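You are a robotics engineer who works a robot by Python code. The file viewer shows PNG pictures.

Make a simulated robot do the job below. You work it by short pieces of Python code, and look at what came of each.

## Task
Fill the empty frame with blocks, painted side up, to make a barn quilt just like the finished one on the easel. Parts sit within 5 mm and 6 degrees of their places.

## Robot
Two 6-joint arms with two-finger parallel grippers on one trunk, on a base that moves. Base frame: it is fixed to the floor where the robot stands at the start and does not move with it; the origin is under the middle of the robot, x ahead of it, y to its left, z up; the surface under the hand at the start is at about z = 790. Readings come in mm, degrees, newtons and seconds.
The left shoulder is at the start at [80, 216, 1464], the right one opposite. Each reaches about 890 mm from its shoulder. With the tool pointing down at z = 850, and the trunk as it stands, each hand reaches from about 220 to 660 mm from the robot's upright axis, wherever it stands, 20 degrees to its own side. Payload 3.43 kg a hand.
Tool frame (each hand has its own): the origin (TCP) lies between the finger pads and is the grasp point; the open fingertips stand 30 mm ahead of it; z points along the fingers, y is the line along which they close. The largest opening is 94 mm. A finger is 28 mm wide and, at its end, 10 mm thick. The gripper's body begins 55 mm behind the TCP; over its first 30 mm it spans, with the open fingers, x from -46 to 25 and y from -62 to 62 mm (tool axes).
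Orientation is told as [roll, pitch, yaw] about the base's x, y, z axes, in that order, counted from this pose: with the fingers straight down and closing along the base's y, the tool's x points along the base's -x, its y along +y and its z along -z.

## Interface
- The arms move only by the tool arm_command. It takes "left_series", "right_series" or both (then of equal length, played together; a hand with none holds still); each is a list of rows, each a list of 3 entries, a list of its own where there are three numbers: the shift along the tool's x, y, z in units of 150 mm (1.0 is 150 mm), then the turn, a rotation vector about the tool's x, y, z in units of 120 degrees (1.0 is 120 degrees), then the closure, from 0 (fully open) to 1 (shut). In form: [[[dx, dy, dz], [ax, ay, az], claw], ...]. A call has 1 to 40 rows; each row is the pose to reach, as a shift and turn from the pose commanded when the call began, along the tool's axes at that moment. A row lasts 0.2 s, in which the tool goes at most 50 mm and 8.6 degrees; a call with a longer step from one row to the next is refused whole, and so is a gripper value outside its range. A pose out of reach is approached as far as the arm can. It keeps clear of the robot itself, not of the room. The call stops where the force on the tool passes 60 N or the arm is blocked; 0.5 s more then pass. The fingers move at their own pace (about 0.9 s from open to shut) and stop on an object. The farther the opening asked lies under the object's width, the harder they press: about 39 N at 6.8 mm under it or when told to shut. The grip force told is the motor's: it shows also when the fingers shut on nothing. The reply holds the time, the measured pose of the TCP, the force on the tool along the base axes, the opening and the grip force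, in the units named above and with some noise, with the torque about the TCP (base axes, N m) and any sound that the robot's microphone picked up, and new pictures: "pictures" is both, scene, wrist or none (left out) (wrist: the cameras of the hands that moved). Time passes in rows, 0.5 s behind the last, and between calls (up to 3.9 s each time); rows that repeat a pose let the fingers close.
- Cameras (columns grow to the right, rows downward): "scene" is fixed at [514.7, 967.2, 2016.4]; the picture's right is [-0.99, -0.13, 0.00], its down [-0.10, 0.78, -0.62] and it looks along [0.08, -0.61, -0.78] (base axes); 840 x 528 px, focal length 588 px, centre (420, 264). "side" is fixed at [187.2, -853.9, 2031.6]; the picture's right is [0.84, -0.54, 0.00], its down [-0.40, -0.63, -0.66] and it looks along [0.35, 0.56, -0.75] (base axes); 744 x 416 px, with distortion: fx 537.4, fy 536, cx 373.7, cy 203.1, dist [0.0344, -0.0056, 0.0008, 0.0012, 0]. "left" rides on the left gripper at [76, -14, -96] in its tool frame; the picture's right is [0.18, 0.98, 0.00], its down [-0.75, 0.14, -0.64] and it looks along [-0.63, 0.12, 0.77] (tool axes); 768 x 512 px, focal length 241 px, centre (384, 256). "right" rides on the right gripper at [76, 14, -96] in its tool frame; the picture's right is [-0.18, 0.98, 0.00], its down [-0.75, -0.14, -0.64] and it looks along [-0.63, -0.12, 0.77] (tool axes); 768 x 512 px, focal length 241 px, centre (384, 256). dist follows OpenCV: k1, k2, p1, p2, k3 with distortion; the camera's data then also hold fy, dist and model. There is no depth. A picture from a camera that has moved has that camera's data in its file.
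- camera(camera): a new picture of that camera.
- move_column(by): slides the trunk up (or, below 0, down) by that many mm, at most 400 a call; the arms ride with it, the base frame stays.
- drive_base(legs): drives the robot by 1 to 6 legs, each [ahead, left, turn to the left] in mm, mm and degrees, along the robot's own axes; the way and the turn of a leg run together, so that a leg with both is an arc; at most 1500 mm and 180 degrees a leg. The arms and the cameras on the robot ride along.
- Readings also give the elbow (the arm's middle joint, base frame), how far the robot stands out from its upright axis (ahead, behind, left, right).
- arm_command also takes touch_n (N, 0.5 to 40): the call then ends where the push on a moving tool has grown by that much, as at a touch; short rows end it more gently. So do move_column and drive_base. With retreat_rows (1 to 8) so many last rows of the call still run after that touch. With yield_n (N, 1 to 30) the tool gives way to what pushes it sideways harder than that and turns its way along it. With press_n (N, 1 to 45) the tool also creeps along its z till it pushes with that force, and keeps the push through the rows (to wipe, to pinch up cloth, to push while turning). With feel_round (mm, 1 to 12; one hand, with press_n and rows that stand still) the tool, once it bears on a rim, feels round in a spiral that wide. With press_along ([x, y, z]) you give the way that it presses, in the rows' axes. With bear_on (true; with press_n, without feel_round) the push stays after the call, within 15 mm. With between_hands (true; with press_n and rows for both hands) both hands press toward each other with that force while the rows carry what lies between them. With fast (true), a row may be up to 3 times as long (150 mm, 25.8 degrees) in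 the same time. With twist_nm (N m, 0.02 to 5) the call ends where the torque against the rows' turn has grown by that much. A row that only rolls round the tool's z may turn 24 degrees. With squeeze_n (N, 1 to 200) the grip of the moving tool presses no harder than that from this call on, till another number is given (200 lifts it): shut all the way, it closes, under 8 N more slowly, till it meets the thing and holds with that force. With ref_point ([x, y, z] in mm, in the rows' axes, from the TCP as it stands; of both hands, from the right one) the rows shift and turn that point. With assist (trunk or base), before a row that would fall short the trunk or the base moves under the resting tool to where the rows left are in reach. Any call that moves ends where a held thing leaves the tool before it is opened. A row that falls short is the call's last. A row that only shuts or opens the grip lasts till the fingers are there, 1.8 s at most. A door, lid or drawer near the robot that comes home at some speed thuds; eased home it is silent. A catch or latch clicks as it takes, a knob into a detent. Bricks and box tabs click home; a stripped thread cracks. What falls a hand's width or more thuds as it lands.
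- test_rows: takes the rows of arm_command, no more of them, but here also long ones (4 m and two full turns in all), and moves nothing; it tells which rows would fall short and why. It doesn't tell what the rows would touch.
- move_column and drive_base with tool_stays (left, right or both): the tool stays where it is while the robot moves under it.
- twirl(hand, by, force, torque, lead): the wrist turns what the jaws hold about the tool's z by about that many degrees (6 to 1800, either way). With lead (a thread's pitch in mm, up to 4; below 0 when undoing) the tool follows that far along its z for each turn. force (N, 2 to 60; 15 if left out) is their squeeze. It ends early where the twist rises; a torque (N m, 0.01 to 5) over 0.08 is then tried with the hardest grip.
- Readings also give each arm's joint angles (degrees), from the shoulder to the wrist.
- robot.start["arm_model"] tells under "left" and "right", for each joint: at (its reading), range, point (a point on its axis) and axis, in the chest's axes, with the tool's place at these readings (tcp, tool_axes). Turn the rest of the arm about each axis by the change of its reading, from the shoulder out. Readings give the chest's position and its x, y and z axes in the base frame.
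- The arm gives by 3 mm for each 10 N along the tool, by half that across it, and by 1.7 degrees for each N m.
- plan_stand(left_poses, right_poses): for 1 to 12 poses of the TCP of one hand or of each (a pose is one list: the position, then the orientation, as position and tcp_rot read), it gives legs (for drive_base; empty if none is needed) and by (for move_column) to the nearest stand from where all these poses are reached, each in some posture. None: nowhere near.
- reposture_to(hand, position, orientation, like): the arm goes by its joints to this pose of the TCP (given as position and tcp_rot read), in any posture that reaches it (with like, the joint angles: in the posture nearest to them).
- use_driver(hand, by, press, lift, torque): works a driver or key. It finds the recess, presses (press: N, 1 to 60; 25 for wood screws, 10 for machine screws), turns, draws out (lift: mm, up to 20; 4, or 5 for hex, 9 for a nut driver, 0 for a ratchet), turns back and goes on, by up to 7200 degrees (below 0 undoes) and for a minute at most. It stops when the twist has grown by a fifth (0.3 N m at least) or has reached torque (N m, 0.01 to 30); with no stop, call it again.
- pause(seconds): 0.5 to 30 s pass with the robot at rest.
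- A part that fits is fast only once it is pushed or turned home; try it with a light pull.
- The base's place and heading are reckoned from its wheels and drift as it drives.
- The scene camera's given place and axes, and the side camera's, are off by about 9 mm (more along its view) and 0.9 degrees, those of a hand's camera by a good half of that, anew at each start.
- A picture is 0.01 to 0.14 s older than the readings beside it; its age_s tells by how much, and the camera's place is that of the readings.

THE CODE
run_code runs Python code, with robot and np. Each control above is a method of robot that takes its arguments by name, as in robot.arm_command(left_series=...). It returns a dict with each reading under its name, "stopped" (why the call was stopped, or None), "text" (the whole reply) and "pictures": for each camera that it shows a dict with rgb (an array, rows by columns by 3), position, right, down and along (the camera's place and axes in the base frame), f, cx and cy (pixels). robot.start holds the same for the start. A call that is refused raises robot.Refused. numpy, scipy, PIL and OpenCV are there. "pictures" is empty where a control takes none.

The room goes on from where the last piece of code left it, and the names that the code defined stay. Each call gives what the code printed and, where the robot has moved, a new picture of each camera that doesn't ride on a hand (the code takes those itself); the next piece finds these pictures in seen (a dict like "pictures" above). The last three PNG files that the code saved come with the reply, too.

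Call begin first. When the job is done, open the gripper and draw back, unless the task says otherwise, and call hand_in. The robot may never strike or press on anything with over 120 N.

Request:
begin()

```text
The code runs in /workdir/runs/start0.
clock: 0.0
left_position: [459.3, 444.2, 1009.1]
left_tcp_rot: [0.0, 0.1, 0.0]
left_force: [-0.1, 0.7, -0.3]
left_torque: [0.0, 0.03, -0.01]
left_opening: 93.9
left_gripper_force: 0.1
left_joint angles: [31.0, 15.9, 0.0, 97.0, 0.0, -112.8, -31.1]
left_elbow: [194.3, 282.1, 1125.1]
right_position: [461.5, -0.4, 1009.4]
right_tcp_rot: [0.0, 0.1, 0.0]
right_force: [0.7, -0.2, 0.8]
right_torque: [0.01, 0.01, -0.01]
right_opening: 93.9
right_gripper_force: 0.0
right_joint angles: [-29.5, 15.2, 0.0, 97.9, 0.0, -113.1, 29.5]
right_elbow: [192.6, -152.0, 1124.0]
trunk travel left (down, up): [-795.0, 45.0]
robot x, y, heading: [-0.5, 2.2, 0.2]
stands out: [513.0, 332.0, 506.0, 311.0]
chest position: [0.8, 1.4, 1464.6]
chest axes: [[1.0, 0.0, -0.0002], [0.0, 1.0, -0.0001], [0.0002, 0.0001, 1.0]]
at 0 s; pictures: scene, side
```

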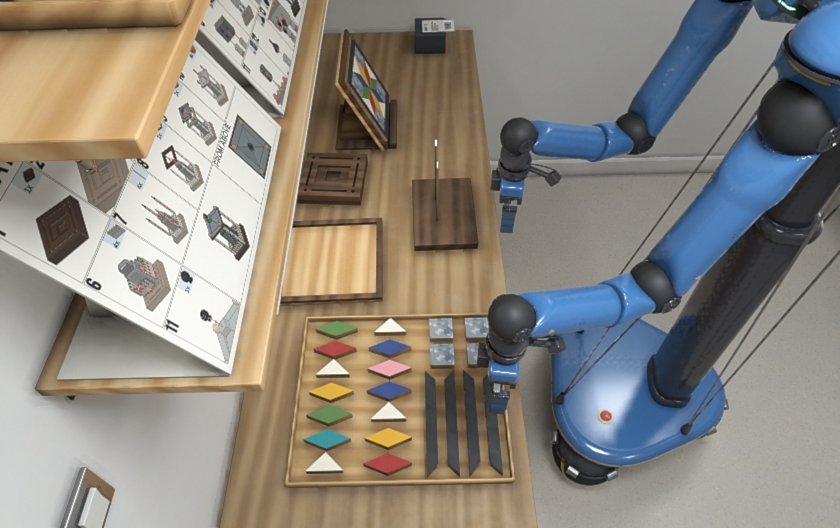

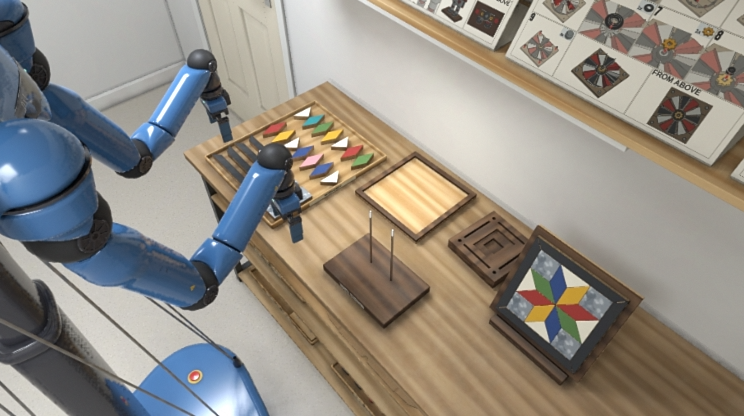

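```python
import numpy as np, cv2
from PIL import Image
print(robot.start.keys())
print(robot.start['arm_model'])
for k,v in robot.start['pictures'].items():
    print(k,{a:b for a,b in v.items() if a!='rgb'})
P={}
for c in ['left','right','side','scene']:
    r=robot.camera(camera=c)
    P[c]=r['pictures'][c]
    print(c,{a:b for a,b in P[c].items() if a!='rgb'})
Image.fromarray(P['left']['rgb']).resize((1536,1024),Image.LANCZOS).save('l.png')
Image.fromarray(P['right']['rgb']).resize((1536,1024),Image.LANCZOS).save('r.png')
Image.fromarray(P['side']['rgb'][200:400,470:670]).resize((1000,1000),Image.LANCZOS).save('s.png')
```

```text
dict_keys(['stopped', 'text', 'clock', 'left_position', 'left_tcp_rot', 'left_force', 'left_torque', 'left_opening', 'left_gripper_force', 'left_joint angles', 'left_elbow', 'right_position', 'right_tcp_rot', 'right_force', 'right_torque', 'right_opening', 'right_gripper_force', 'right_joint angles', 'right_elbow', 'trunk travel left (down, up)', 'robot x, y, heading', 'stands out', 'chest position', 'chest axes', 'pictures', 'arm_model'])
{'left': {'at': [31.04, 15.88, 0.0, 96.97, -0.01, -112.84, -31.05], 'range': [[-107.0, 107.0], [-66.0, 124.0], [0.0, 0.0], [2.0, 147.0], [-164.0, 164.0], [-115.0, 115.0], [-172.0, 172.0]], 'point': [[79.7, 215.5, 102.1], [79.7, 215.5, 0.2], [105.2, 230.8, -104.3], [195.2, 285.0, -338.2], [287.8, 340.7, -332.8], [458.3, 443.3, -248.9], [458.3, 443.4, -318.9]], 'axis': [[-0.0002, -0.0001, 1.0], [0.5157, -0.8568, 0.0], [0.0, 0.0, 0.0], [0.5157, -0.8568, 0.0], [-0.7895, -0.4752, -0.3885], [0.5157, -0.8568, -0.0001], [-0.0003, -0.0003, 1.0]], 'slides': [False, False, False, False, False, False, False], 'tcp': [458.3, 443.4, -453.9], 'tool_axes': [[-1.0, 0.0001, -0.0003], [0.0001, 1.0, 0.0003], [0.0003, 0.0003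, -1.0]]}, 'right': {'at': [-29.51, 15.22, 0.0, 97.91, 0.0, -113.13, 29.51], 'range': [[-107.0, 107.0], [-66.0, 124.0], [0.0, 0.0], [2.0, 147.0], [-164.0, 164.0], [-115.0, 115.0], [-172.0, 172.0]], 'point': [[79.7, -215.8, 102.1], [79.7, -215.8, 0.2], [104.6, -201.7, -104.7], [193.7, -151.3, -339.8], [287.6, -98.1, -333.9], [460.5, -0.3, -249.0], [460.5, -0.3, -319.0]], 'axis': [[0.0002, 0.0001, -1.0], [0.4925, -0.8703, 0.0], [0.0, 0.0, 0.0], [0.4925, -0.8703, 0.0], [0.8002, 0.4529, 0.393], [0.4925, -0.8703, 0.0001], [0.0003, 0.0001, -1.0]], 'slides': [False, False, False, False, False, False, False], 'tcp': [460.5, -0.3, -454.0], 'tool_axes': [[-1.0, 0.0, -0.0003], [0.0, 1.0, 0.0001], [0.0003, 0.0001, -1.0]]}}
scene {'position': array([ 514.7,  967.2, 2016.4]), 'right': array([-0.9915, -0.1298,  0.    ]), 'down': array([-0.1019,  0.7783, -0.6196]), 'along': array([ 0.0804, -0.6144, -0.7849]), 'f': 588.5, 'cx': 420.0, 'cy': 264.0, 'age_s': 0.04}
right {'position': array([ 385. ,   14.1, 1104.6]), 'right': array([1.848e-01, 9.828e-01, 7.000e-04]), 'down': array([ 0.7532, -0.1421,  0.6423]), 'along': array([ 0.6313, -0.1182, -0.7665]), 'f': 240.9, 'cx': 384.0, 'cy': 256.0, 'age_s': 0.028}
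left {'position': array([ 381.2,  429.1, 1106.4]), 'right': array([-1.856e-01,  9.826e-01,  3.000e-04]), 'down': array([0.7529, 0.142 , 0.6426]), 'along': array([ 0.6314,  0.1195, -0.7662]), 'f': 240.9, 'cx': 384.0, 'cy': 256.0, 'age_s': 0.031}
side {'position': array([ 187.2, -853.9, 2031.6]), 'right': array([ 0.8434, -0.5372,  0.    ]), 'down': array([-0.4033, -0.6333, -0.6605]), 'along': array([ 0.3548,  0.5571, -0.7508]), 'f': 537.4, 'cx': 373.7, 'cy': 203.1, 'fy': 536.0, 'dist': array([ 0.0344, -0.0056,  0.0008,  0.0012,  0.    ]), 'model': 'radial', 'age_s': 0.049}
left {'position': array([ 381.2,  429.1, 1106.4]), 'right': array([-1.856e-01,  9.826e-01,  3.000e-04]), 'down': array([0.7529, 0.142 , 0.6426]), 'along': array([ 0.6314,  0.1195, -0.7662]), 'f': 240.9, 'cx': 384.0, 'cy': 256.0, 'age_s': 0.031}
right {'position': array([ 385. ,   14.1, 1104.6]), 'right': array([1.848e-01, 9.828e-01, 7.000e-04]), 'down': array([ 0.7532, -0.1421,  0.6423]), 'along': array([ 0.6313, -0.1182, -0.7665]), 'f': 240.9, 'cx': 384.0, 'cy': 256.0, 'age_s': 0.028}
side {'position': array([ 187.2, -853.9, 2031.6]), 'right': array([ 0.8434, -0.5372,  0.    ]), 'down': array([-0.4033, -0.6333, -0.6605]), 'along': array([ 0.3548,  0.5571, -0.7508]), 'f': 537.4, 'cx': 373.7, 'cy': 203.1, 'fy': 536.0, 'dist': array([ 0.0344, -0.0056,  0.0008,  0.0012,  0.    ]), 'model': 'radial', 'age_s': 0.049}
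scene {'position': array([ 514.7,  967.2, 2016.4]), 'right': array([-0.9915, -0.1298,  0.    ]), 'down': array([-0.1019,  0.7783, -0.6196]), 'along': array([ 0.0804, -0.6144, -0.7849]), 'f': 588.5, 'cx': 420.0, 'cy': 264.0, 'age_s': 0.04}
at 0 s; pictures: l.png, r.png, s.png
```

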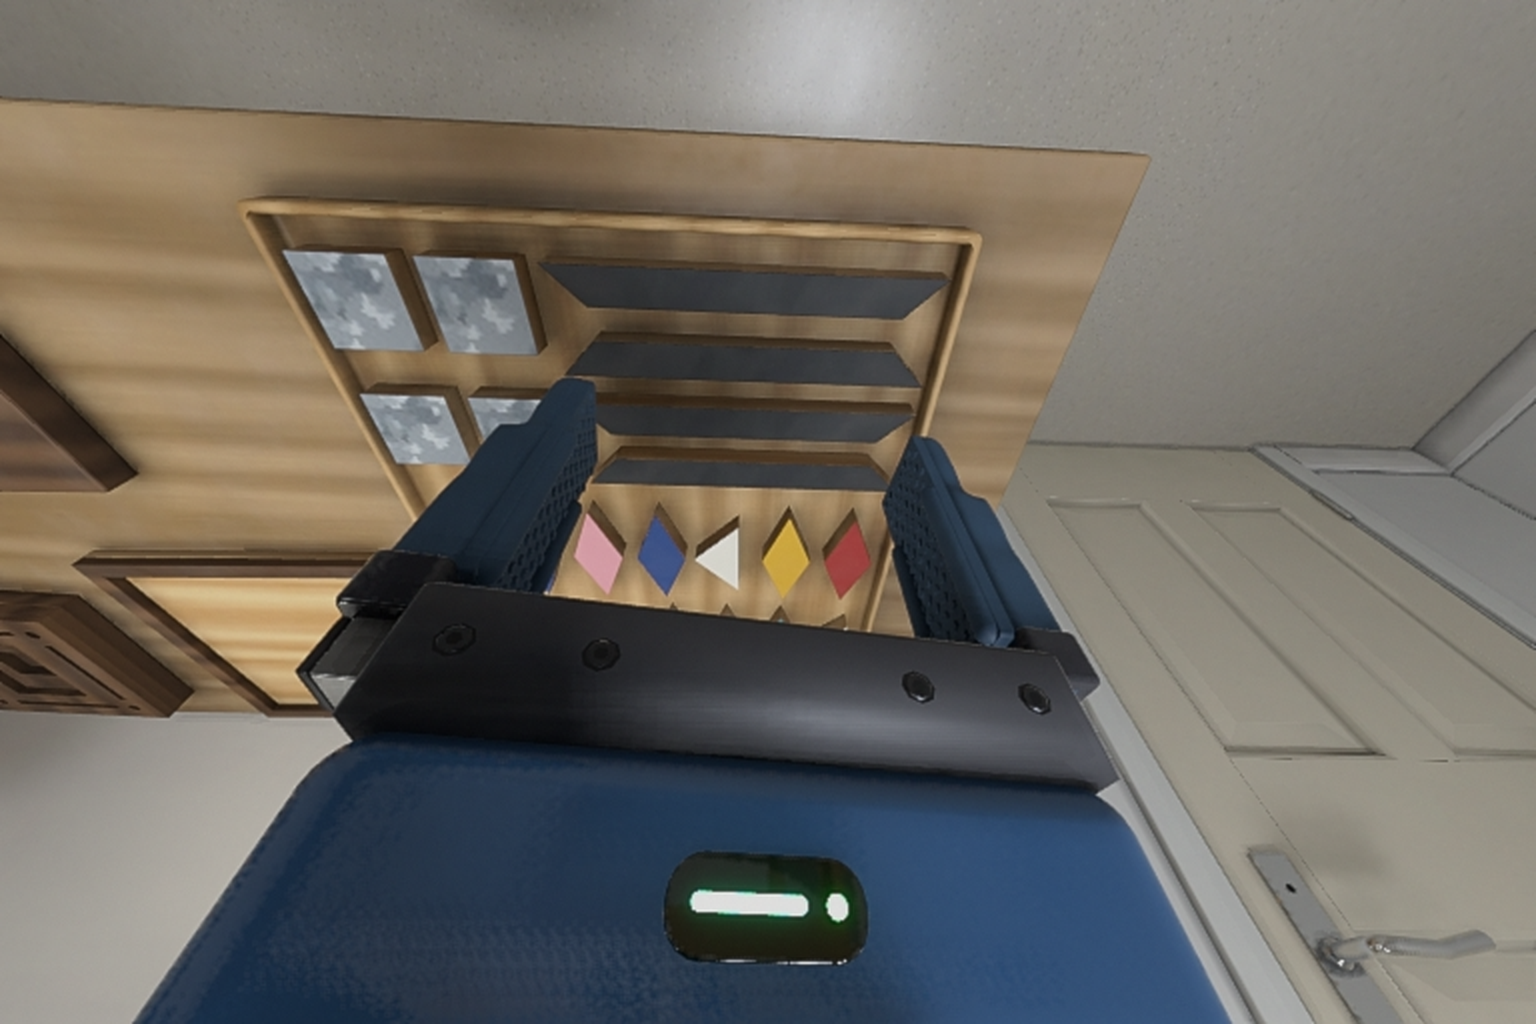

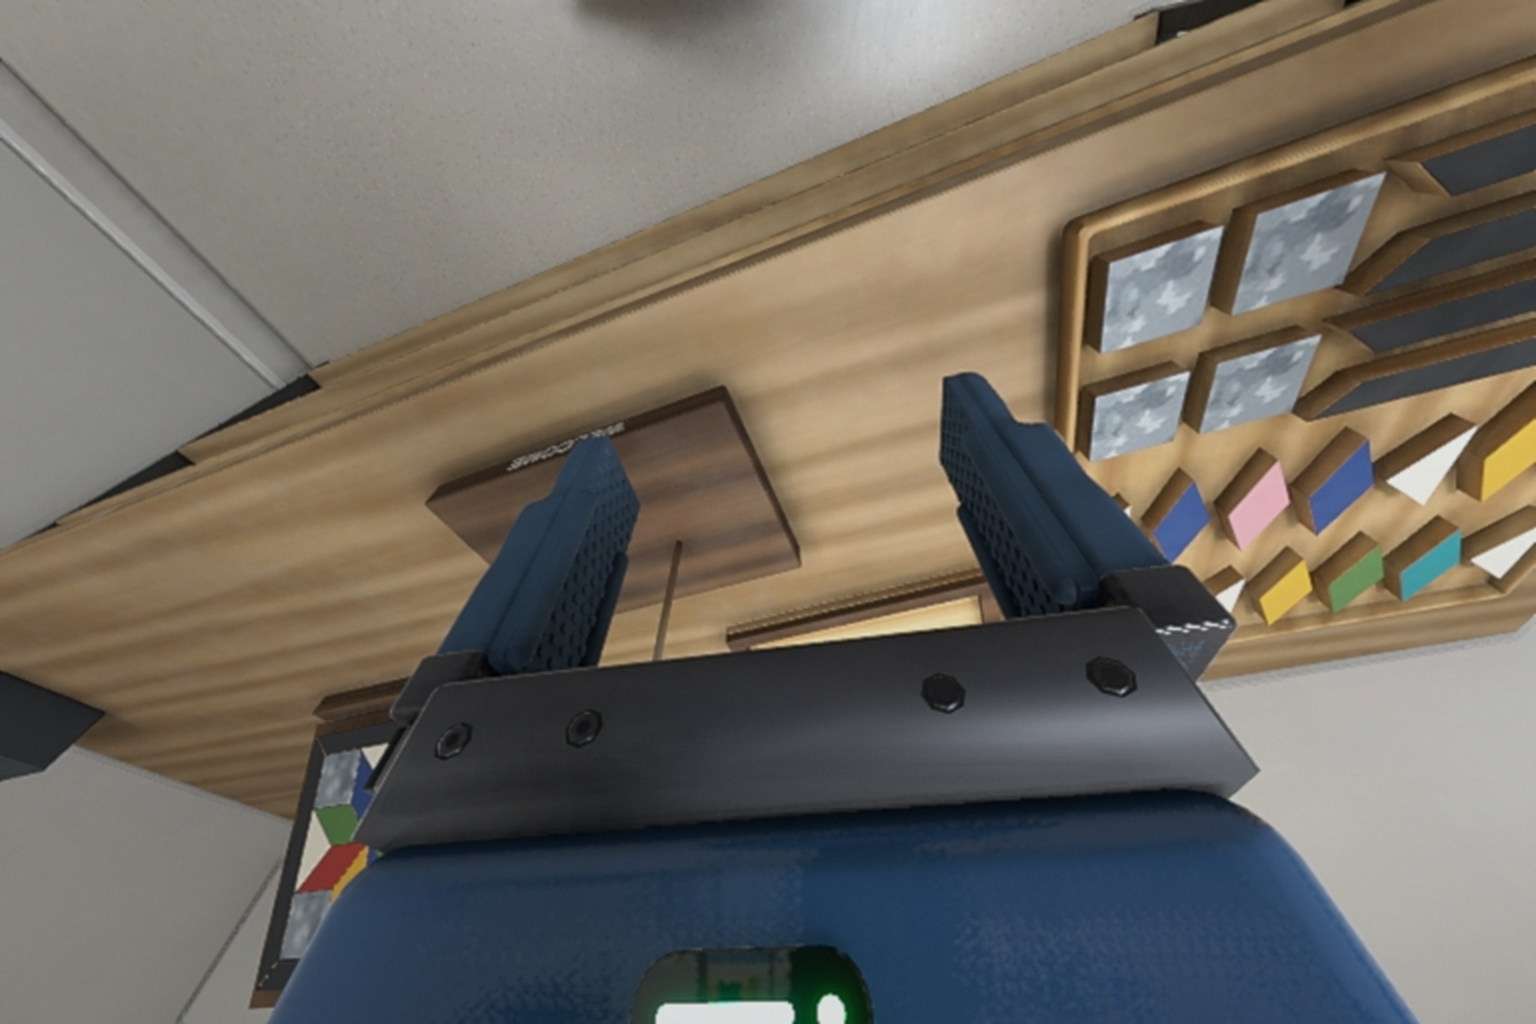

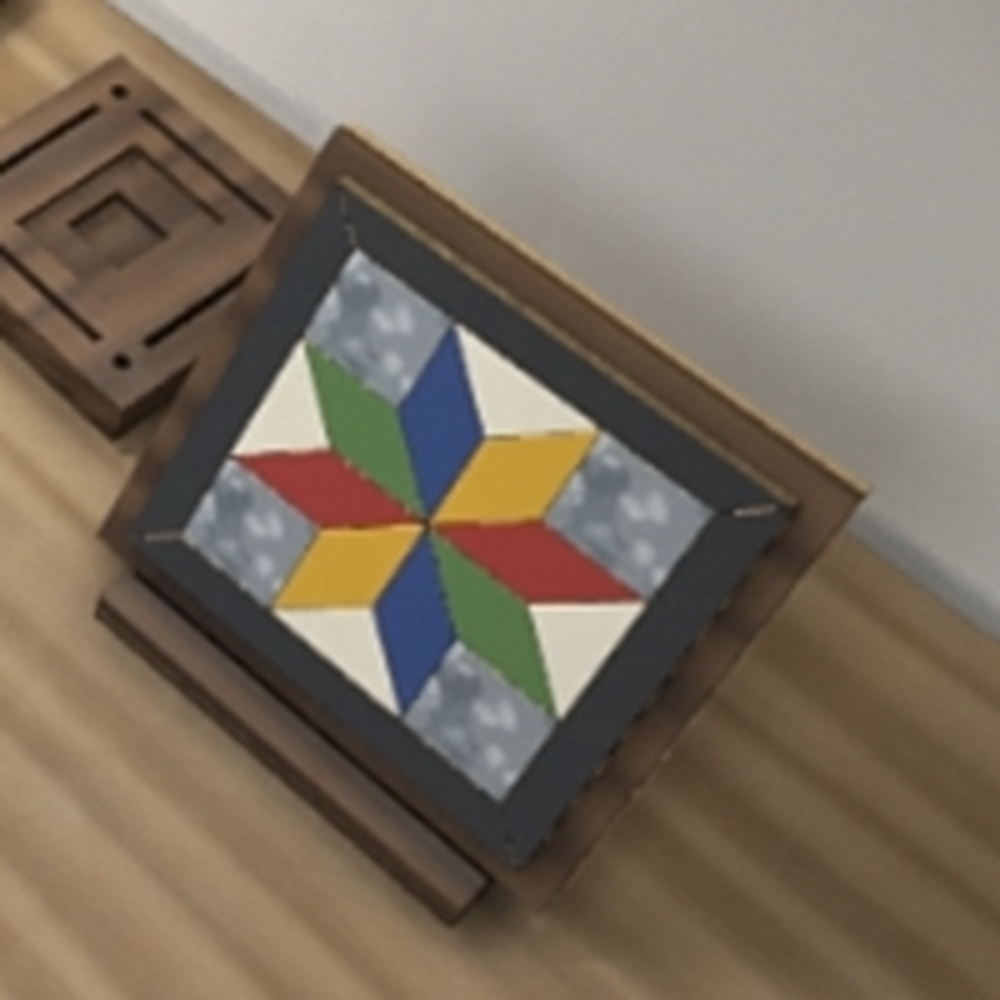

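```python
from scipy.spatial.transform import Rotation as Rot
from PIL import ImageDraw
def proj(cam,X):
    X=np.asarray(X,float)
    d=X-cam['position']
    x=d@cam['right']; y=d@cam['down']; z=d@cam['along']
    z=np.where(z<1e-3,1e-3,z)
    x=x/z;y=y/z
    if 'dist' in cam:
        k1,k2,p1,p2,k3=cam['dist']; r2=x*x+y*y
        f=1+k1*r2+k2*r2*r2+k3*r2**3
        x,y=x*f+2*p1*x*y+p2*(r2+2*x*x), y*f+p1*(r2+2*y*y)+2*p2*x*y
    return np.stack([cam['cx']+cam['f']*x, cam['cy']+cam.get('fy',cam['f'])*y],-1)
def ray(cam,u,v):
    x=(u-cam['cx'])/cam['f']; y=(v-cam['cy'])/cam.get('fy',cam['f'])
    if 'dist' in cam:
        p=cv2.undistortPoints(np.array([[[x,y]]],float),np.eye(3),np.array(cam['dist']))[0,0]; x,y=p
    d=cam['along']+x*cam['right']+y*cam['down']
    return d/np.linalg.norm(d)
def hit(cam,u,v,z):
    d=ray(cam,u,v); t=(z-cam['position'][2])/d[2]
    return cam['position']+t*d
def rect(cam,x0,x1,y0,y1,z,s=2,grid=50,off=-0.5):
    # picture: up = +x, left = +y
    H=int((x1-x0)*s);W=int((y1-y0)*s)
    xs=x1-(np.arange(H)+.5)/s; ys=y1-(np.arange(W)+.5)/s
    X=np.stack([np.repeat(xs[:,None],W,1),np.repeat(ys[None],H,0),np.full((H,W),float(z))],-1)
    uv=(proj(cam,X)+off).astype(np.float32)
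    im=cv2.remap(cam['rgb'],uv[...,0],uv[...,1],cv2.INTER_CUBIC)
    if grid:
        im=im.copy()
        for x in np.arange(np.ceil(x0/grid)*grid,x1,grid):
            r=int((x1-x)*s); cv2.line(im,(0,r),(12,r),(0,255,255),1); cv2.putText(im,str(int(x)),(14,r+4),0,0.45,(0,255,255),1)
            for y in np.arange(np.ceil(y0/grid)*grid,y1,grid):
                c=int((y1-y)*s); cv2.drawMarker(im,(c,r),(0,255,255),cv2.MARKER_CROSS,7,1)
        for y in np.arange(np.ceil(y0/grid)*grid,y1,grid):
            c=int((y1-y)*s); cv2.putText(im,str(int(y)),(c-12,14),0,0.45,(0,255,255),1)
    return im
def save(im,n): Image.fromarray(im).save(n)
save(rect(P['scene'],380,1050,-550,700,795,1.2),'a.png')
save(rect(P['side'],380,1050,-550,700,795,1.2),'b.png')
```

```text
at 0 s; pictures: a.png, b.png
```

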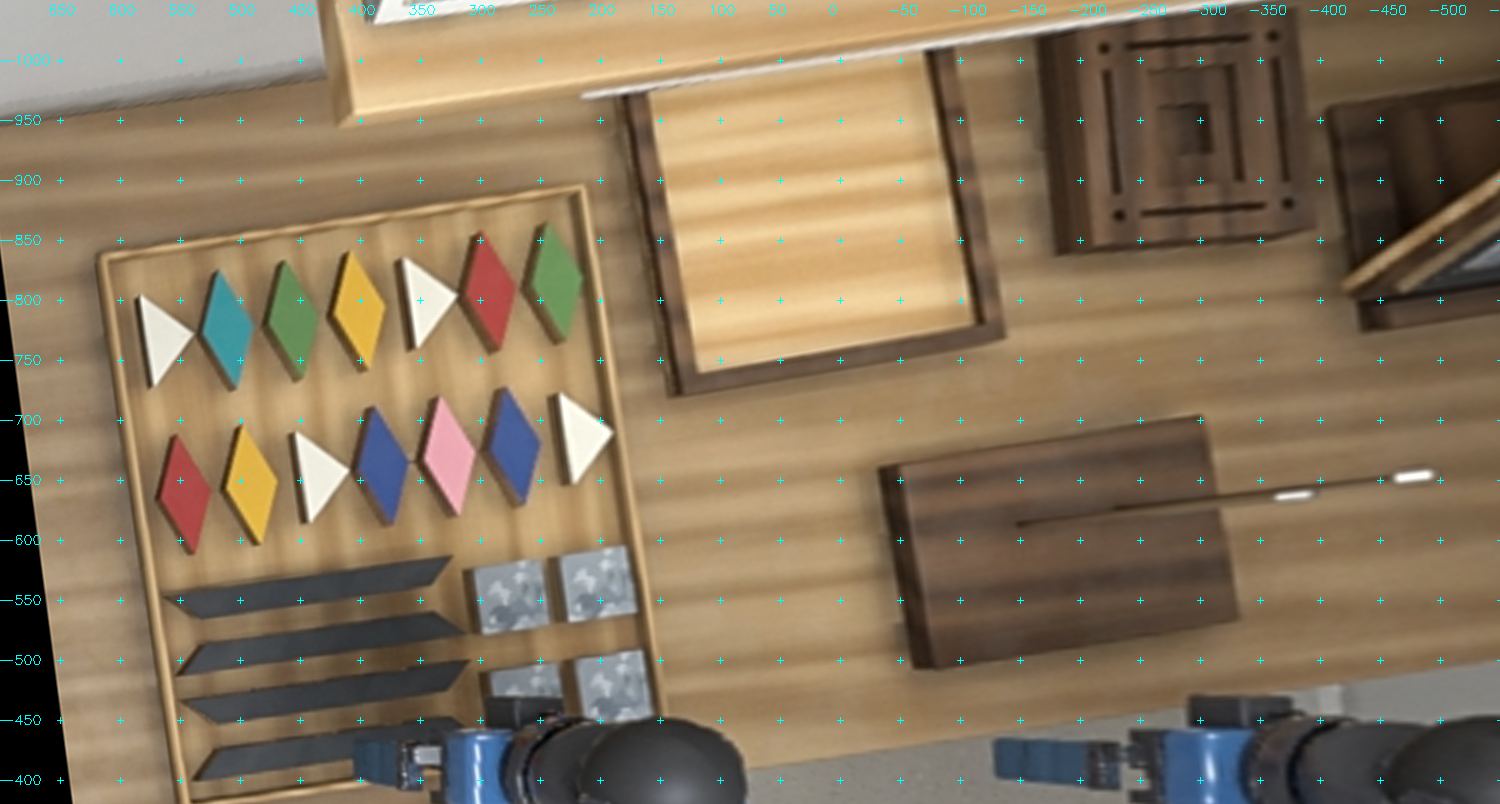

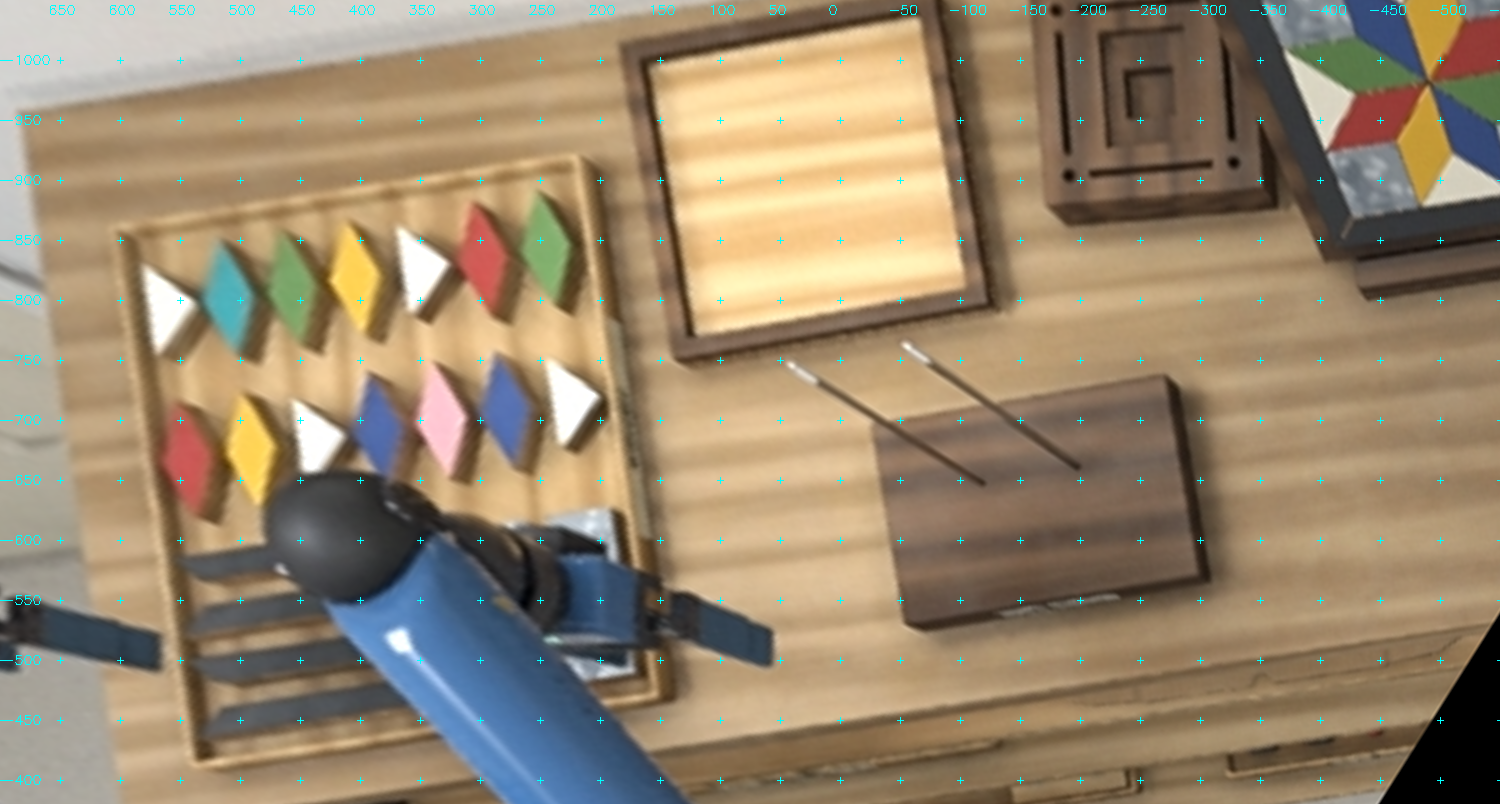

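```python
save(cv2.resize(P['scene']['rgb'],None,fx=2,fy=2,interpolation=cv2.INTER_CUBIC),'a.png')
save(cv2.resize(P['side']['rgb'],None,fx=2,fy=2,interpolation=cv2.INTER_CUBIC),'b.png')
save(rect(P['scene'],-400,700,-600,700,200,1.0,100),'c.png')
for poses in ([[1000,20,820,0,0,0]],[[880,20,820,0,0,0]],[[1000,140,820,0,0,0],[1000,-100,820,0,0,0],[780,0,820,0,0,0],[800,550,820,0,0,0],[450,450,820,0,0,0]]):
    try:
        r=robot.plan_stand(left_poses=poses); print(r['text'])
    except Exception as e: print(e)
```

```text
legs: [[225.0, -225.0, 0.0], [0.0, 0.0, -15.0]]
by: -400.0
legs: [[150.0, 0.0, 0.0], [0.0, 0.0, -60.0]]
by: -200.0
legs: None
by: None
at 0 s; pictures: scene, side, a.png, b.png, c.png
```

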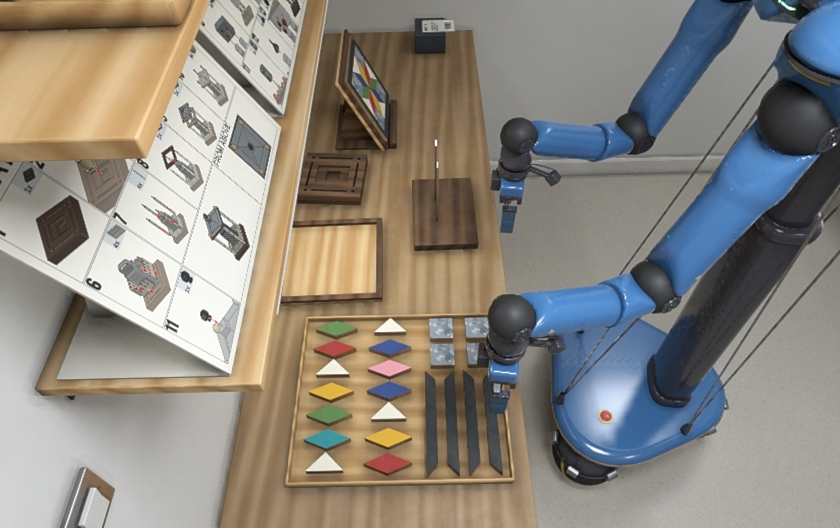

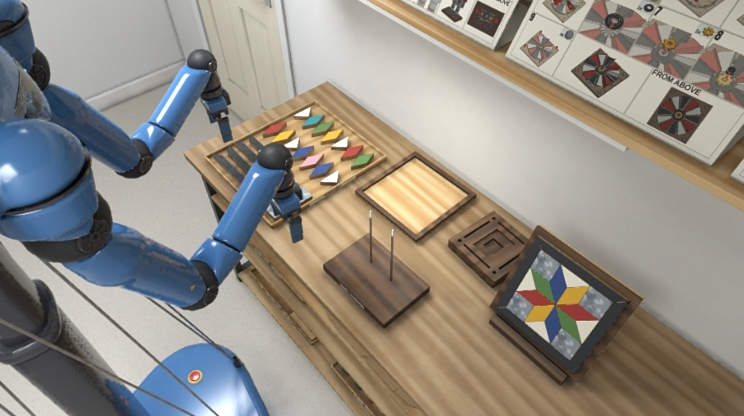

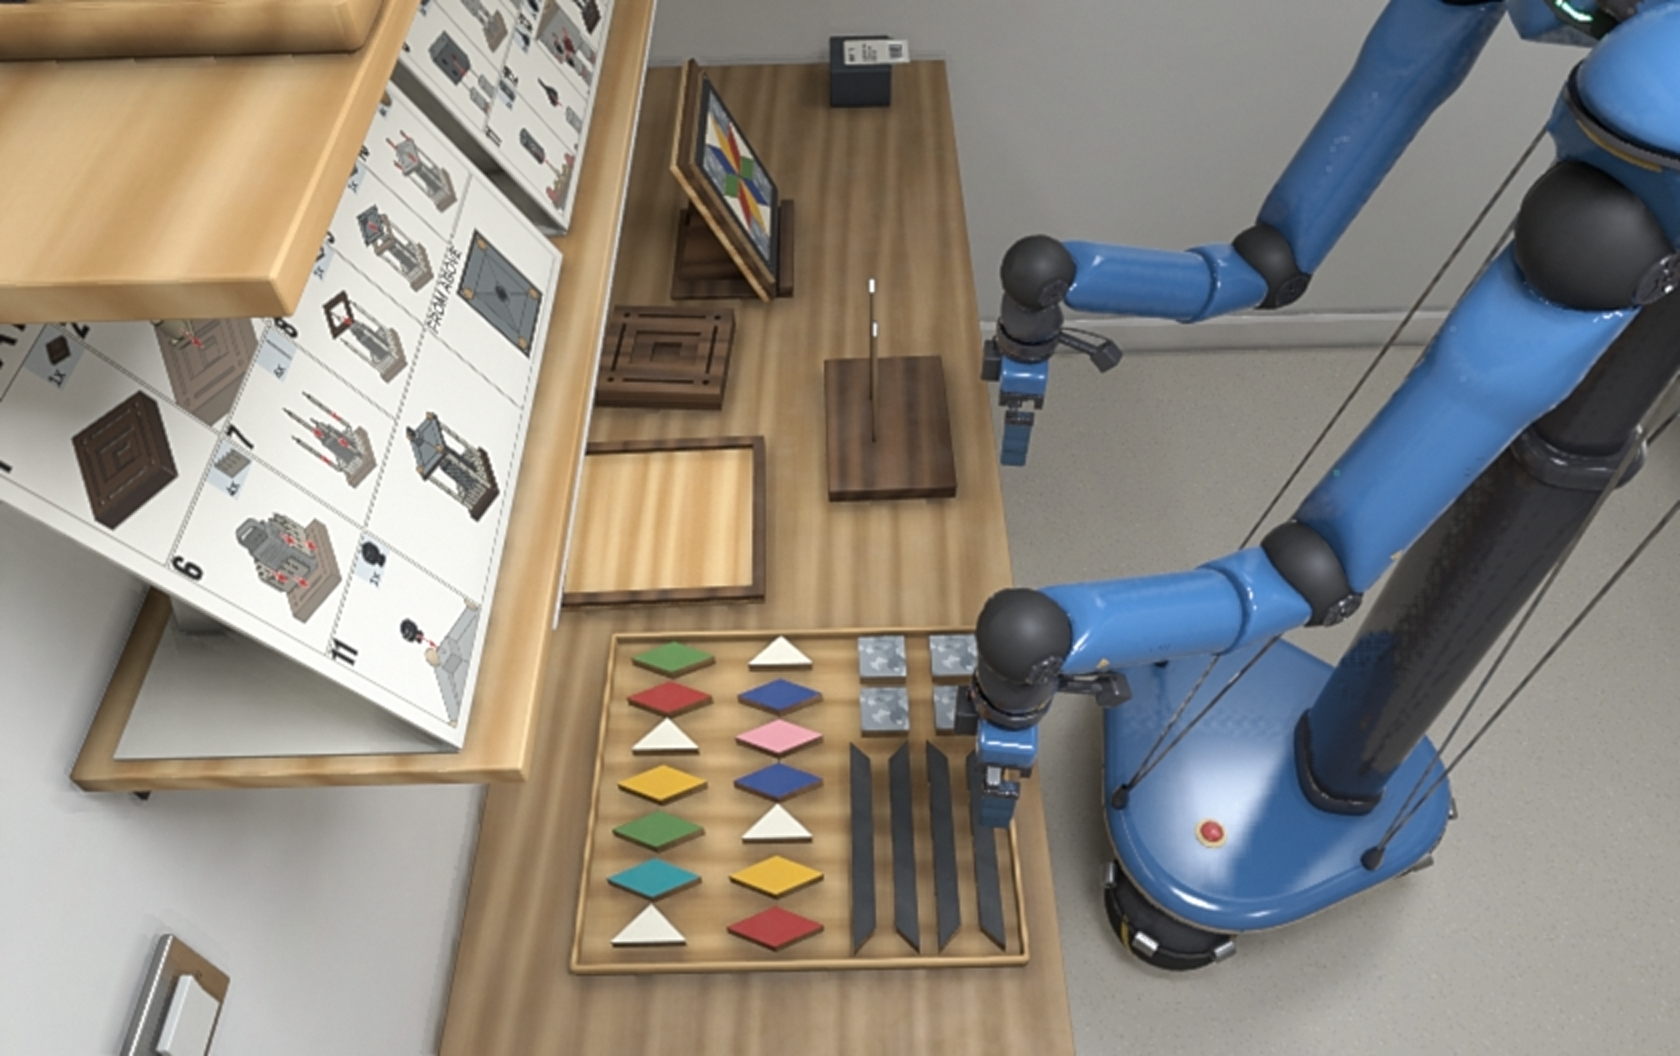

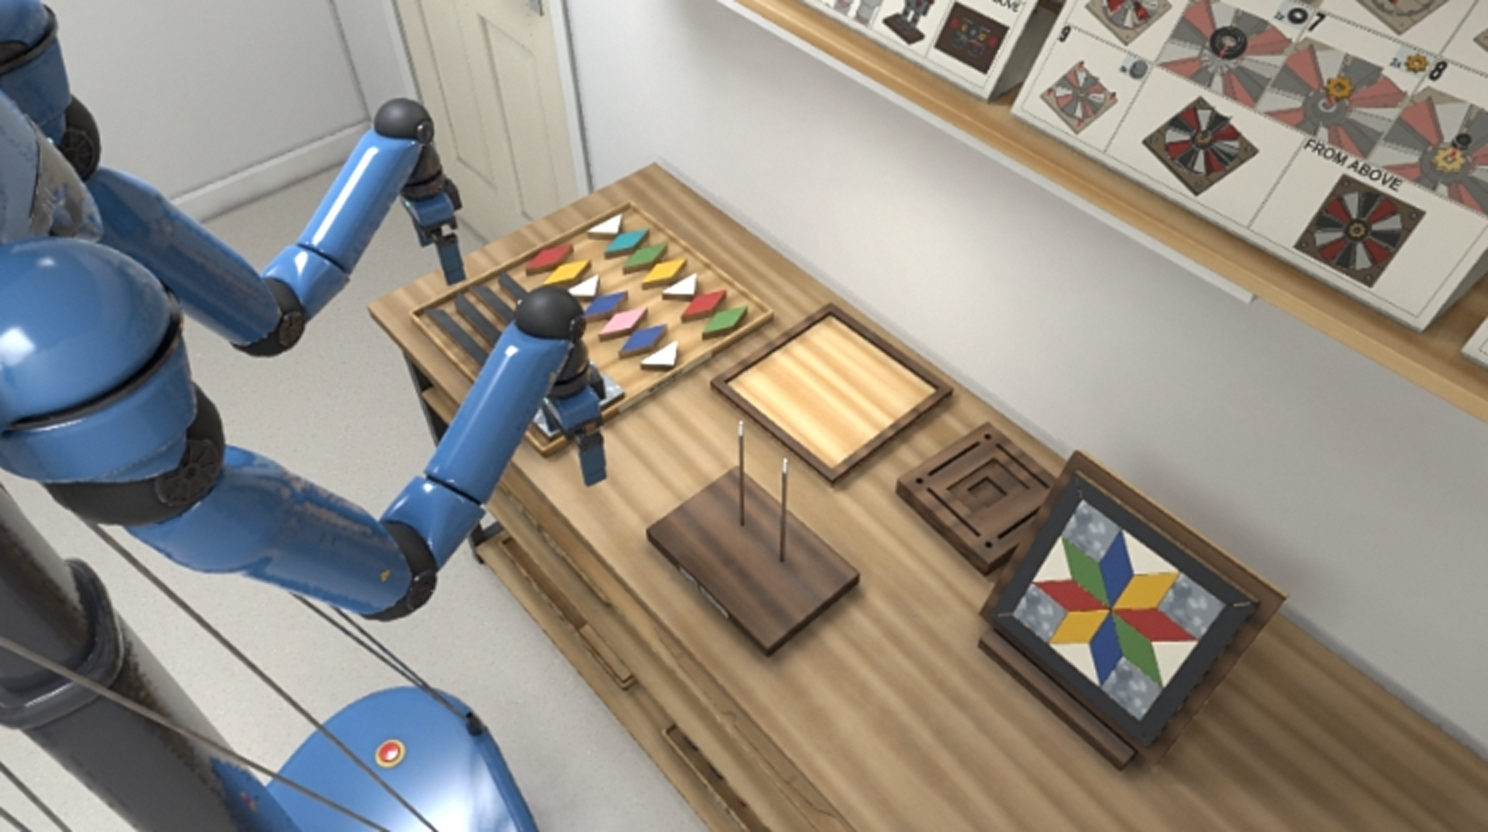

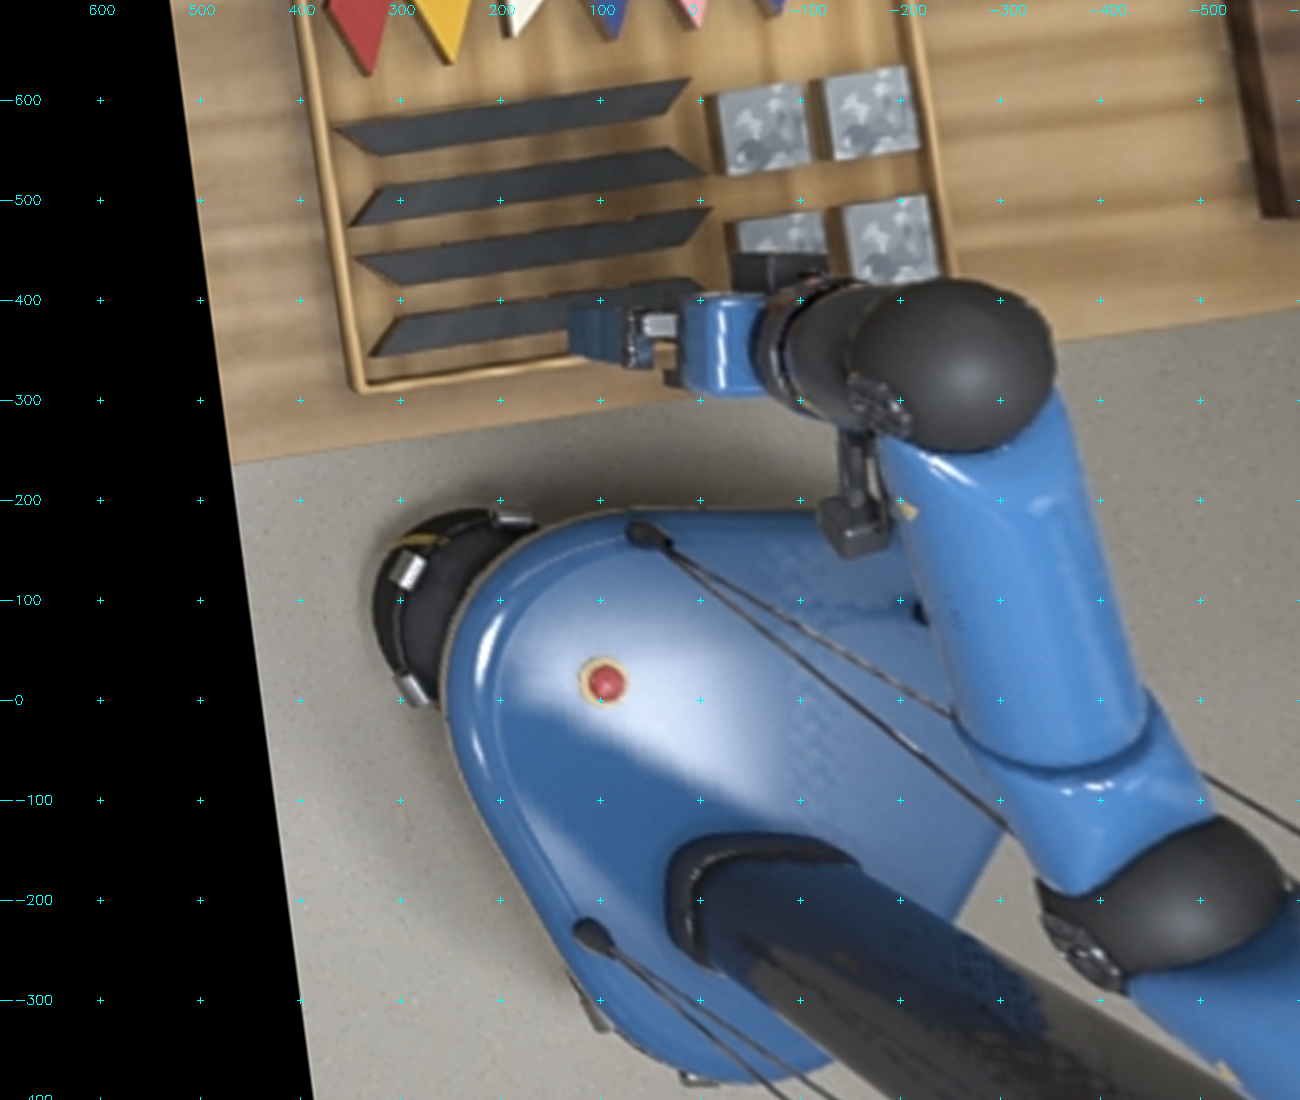

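```python
import time
R0=np.diag([-1.,1,-1])
S=dict(robot.start)
def upd(r):
    for k,v in r.items():
        if k not in('pictures',): S[k]=v
    return r
def RR(roll=0,pitch=0,yaw=0): return Rot.from_euler('xyz',[roll,pitch,yaw],degrees=True).as_matrix()@R0
def rpy(R): return Rot.from_matrix(R@R0.T).as_euler('xyz',degrees=True)
def cur(h): return np.array(S[h+'_position'],float),RR(*S[h+'_tcp_rot'])
GR={'left':0.,'right':0.}
def mkrows(h,wps,step=40,astep=8,g=None,p0=None,R_0=None):
    if p0 is None: p0,R_0=cur(h)
    rows=[];pp,Rp=p0,R_0
    g=GR[h] if g is None else g
    for w in wps:
        p=np.array(w[0],float);R=w[1] if w[1] is not None else Rp
        rv=Rot.from_matrix(Rp.T@R).as_rotvec()
        st=w[2] if len(w)>2 else step
        n=int(max(1,np.ceil(np.linalg.norm(p-pp)/st),np.ceil(np.degrees(np.linalg.norm(rv))/astep)))
        for i in range(1,n+1):
            t=i/n; q=pp+(p-pp)*t; Q=Rp@Rot.from_rotvec(rv*t).as_matrix()
            rows.append([list(map(float,R_0.T@(q-p0)/150)),list(map(float,np.degrees(Rot.from_matrix(R_0.T@Q).as_rotvec())/120)),float(g)])
        pp,Rp=p,R
    return rows
def st(h):
    return f"{h} p={S[h+'_position']} r={S[h+'_tcp_rot']} F={S[h+'_force']} open={S[h+'_opening']} gf={S[h+'_gripper_force']} q={S[h+'_joint angles']} stop={S['stopped']}"
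def move(h,p,R=None,step=40,g=None,hold=0,verbose=True,**kw):
    if g is not None: GR[h]=g
    rows=mkrows(h,[(p,R)],step)
    rows+= [rows[-1]]*hold
    assert len(rows)<=40
    r=upd(robot.arm_command(**{h+'_series':rows},**kw))
    if verbose or r['stopped']: print(st(h))
    return r
def test(h,p,R=None):
    r=robot.test_rows(**{h+'_series':mkrows(h,[(p,R)],150,25)}); return r['text']
def pic(c):
    r=robot.camera(camera=c); return r['pictures'][c]
def up2(c,n,f=2,flip=False):
    im=cv2.resize(c['rgb'],None,fx=f,fy=f,interpolation=cv2.INTER_CUBIC)
    if flip: im=im[::-1,::-1].copy()
    save(im,n)
print(test('right',[300,-100,1000],RR(0,0,0)))
print(test('right',[330,-150,950],RR(0,0,10)))
```

```text
right hand would fall short: row 1, 2 (row 1: joint 5 at its end (1 is at the shoulder); short by 35.0 mm and 0.0 degrees; another posture of the arm reaches the last pose; with assist the robot looks for a place from which the rows are in reach)
every row is in reach
at 0 s; pictures: scene, side
```

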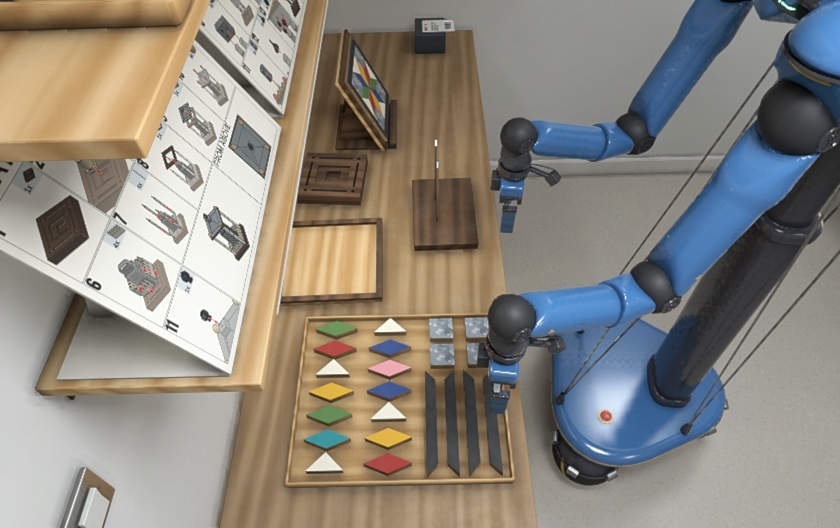

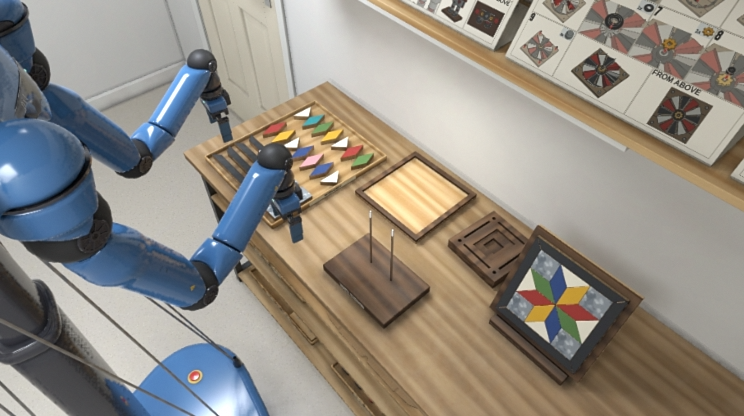

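```python
move('right',[330,-150,950],RR(0,0,10))
c1=pic('right'); up2(c1,'a.png',flip=True)
print({a:b for a,b in c1.items() if a!='rgb'})
```

```text
right p=[327.2, -150.6, 951.4] r=[-0.1, -0.3, 9.9] F=[0.0, 0.2, -0.9] open=93.9 gf=0.0 q=[-15.0, -15.5, 0.0, 121.5, -0.1, -105.6, 4.9] stop=None
{'position': array([ 248.3, -148.8, 1046.9]), 'right': array([ 0.0089,  1.    , -0.003 ]), 'down': array([ 0.7634, -0.0048,  0.646 ]), 'along': array([ 0.6459, -0.008 , -0.7633]), 'f': 240.9, 'cx': 384.0, 'cy': 256.0, 'age_s': 0.038}
at 2 s; pictures: scene, side, a.png
```

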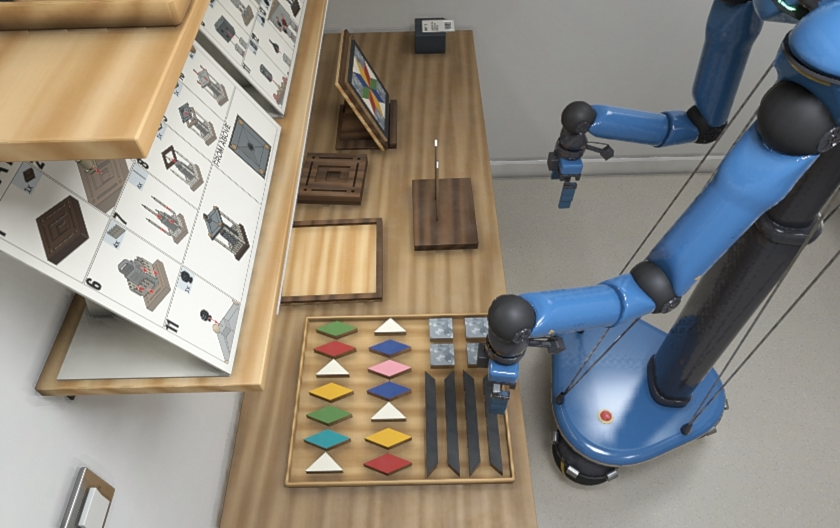

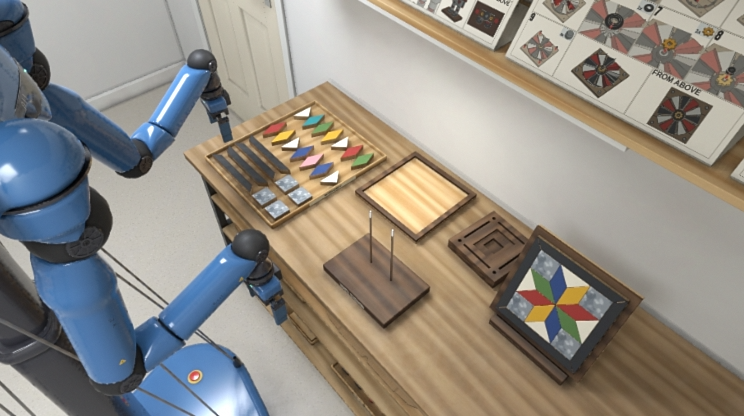

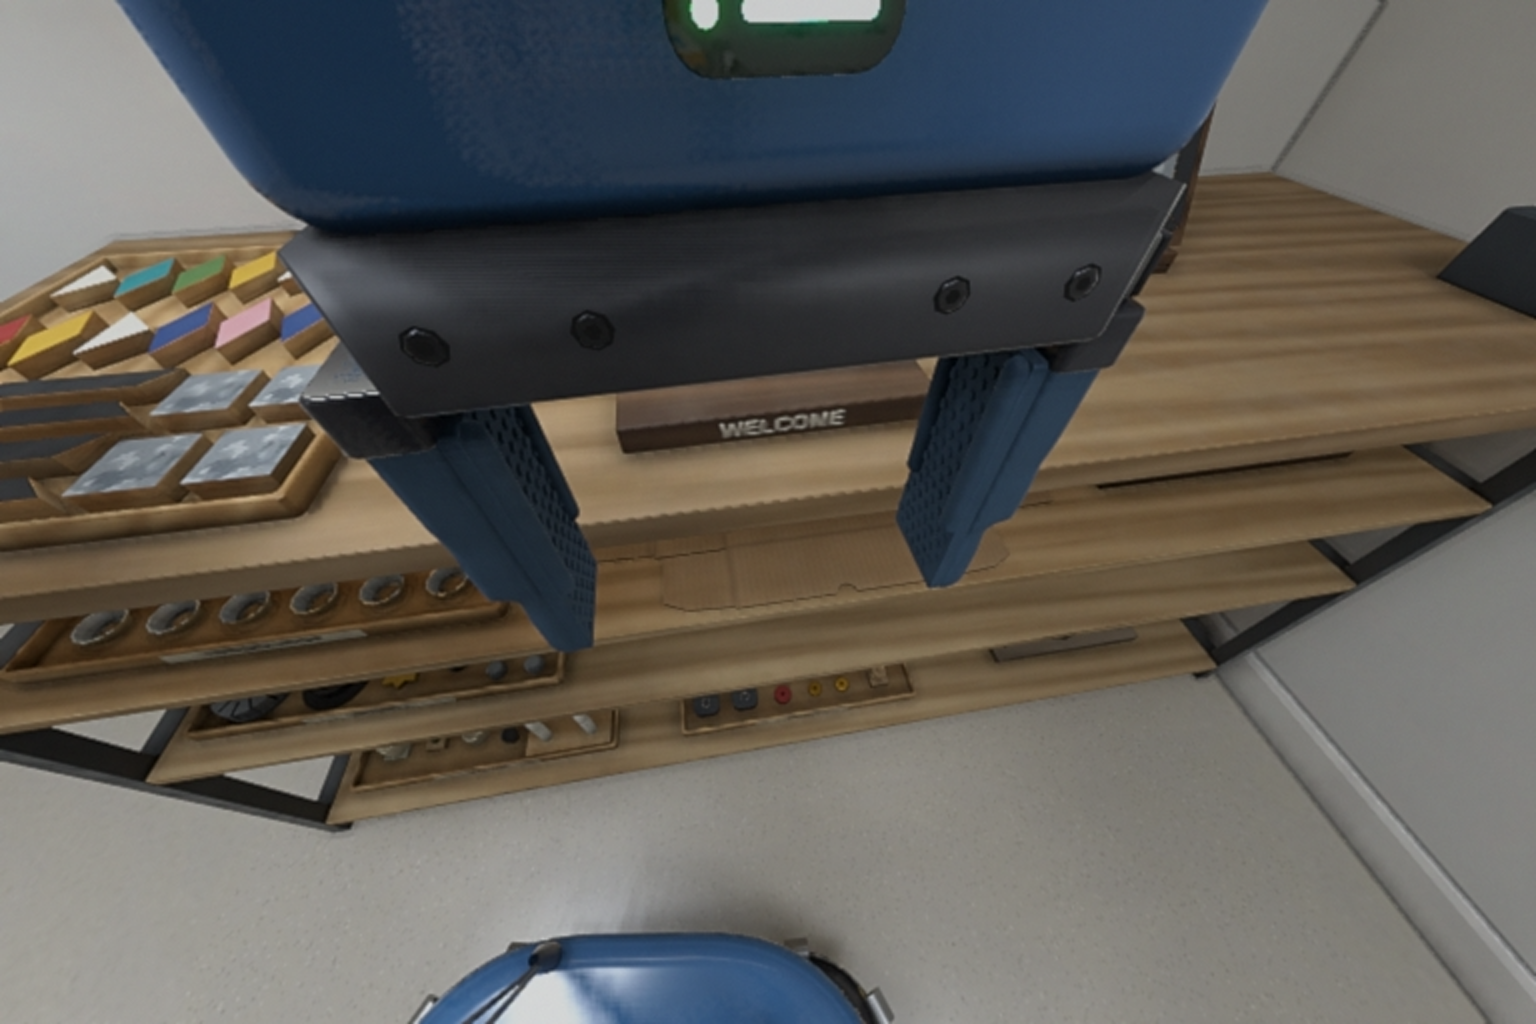

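```python
def uf(x,y): return 768-x/2,512-y/2
def tri(obs):
    A=np.zeros((3,3));b=np.zeros(3)
    for cam,u,v in obs:
        d=ray(cam,u,v);M=np.eye(3)-np.outer(d,d);A+=M;b+=M@cam['position']
    X=np.linalg.solve(A,b)
    return X,[np.round(proj(cam,X)-[u,v],1) for cam,u,v in obs]
for p in[(345,828),(1205,675)]: print('foot',hit(c1,*uf(*p),0))
for z in (50,100,150):
  for p in[(330,822),(1217,666)]: print('shelf',z,hit(c1,*uf(*p),z))
for p in[(0,592),(1536,408)]: print('top',hit(c1,*uf(*p),790))
def plane(cam,p,q):
    n=np.cross(ray(cam,*p),ray(cam,*q));n/=np.linalg.norm(n);return n,n@cam['position']
def line2(pl1,pl2,ys):
    for y in ys:
        print(np.round(np.linalg.solve(np.array([pl1[0],pl2[0],[0,1,0]]),[pl1[1],pl2[1],y])))
print('wall shelf front top edge')
line2(plane(P['scene'],(262,385),(318,0)),plane(P['side'],(375,0),(744,192)),[400,0,-400])
print('lowest shelf')
line2(plane(c1,uf(330,822),uf(1217,666)),plane(P['side'],(476/2,548/2),(745/2,830/2)),[400,0,-400])
print(tri([(P['scene'],436.5,141),(P['side'],392.5,230)]))
print(tri([(P['scene'],437.5,162),(P['side'],370.5,211)]))
```

```text
foot [382.96086755 619.5530037    0.        ]
foot [  654.12899634 -1125.41116789     0.        ]
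shelf 50 [385.64634255 613.99425995  50.        ]
shelf 50 [  654.07185008 -1116.21476282    50.        ]
shelf 100 [378.75767054 575.73594618 100.        ]
shelf 100 [  633.72016736 -1067.6936091    100.        ]
shelf 150 [371.86899853 537.47763241 150.        ]
shelf 150 [  613.36848464 -1019.17245539   150.        ]
top [404.82335634 316.90576841 790.        ]
top [ 578.82660566 -814.02841638  790.        ]
wall shelf front top edge
[ 782.  400. 1398.]
[ 845.    0. 1409.]
[ 908. -400. 1420.]
lowest shelf
[  3421.    400. -11653.]
[  6967.      0. -25237.]
[ 10513.   -400. -38821.]
(array([ 637.26479731, -209.69381032, 1034.10648269]), [array([-4.3, -2.2]), array([-4.6,  2.4])])
(array([ 625.66646417, -131.32157527, 1033.62046854]), [array([-4.3, -2.1]), array([-4.3,  2.2])])
at 2 s; pictures: none, as the robot has not moved
```

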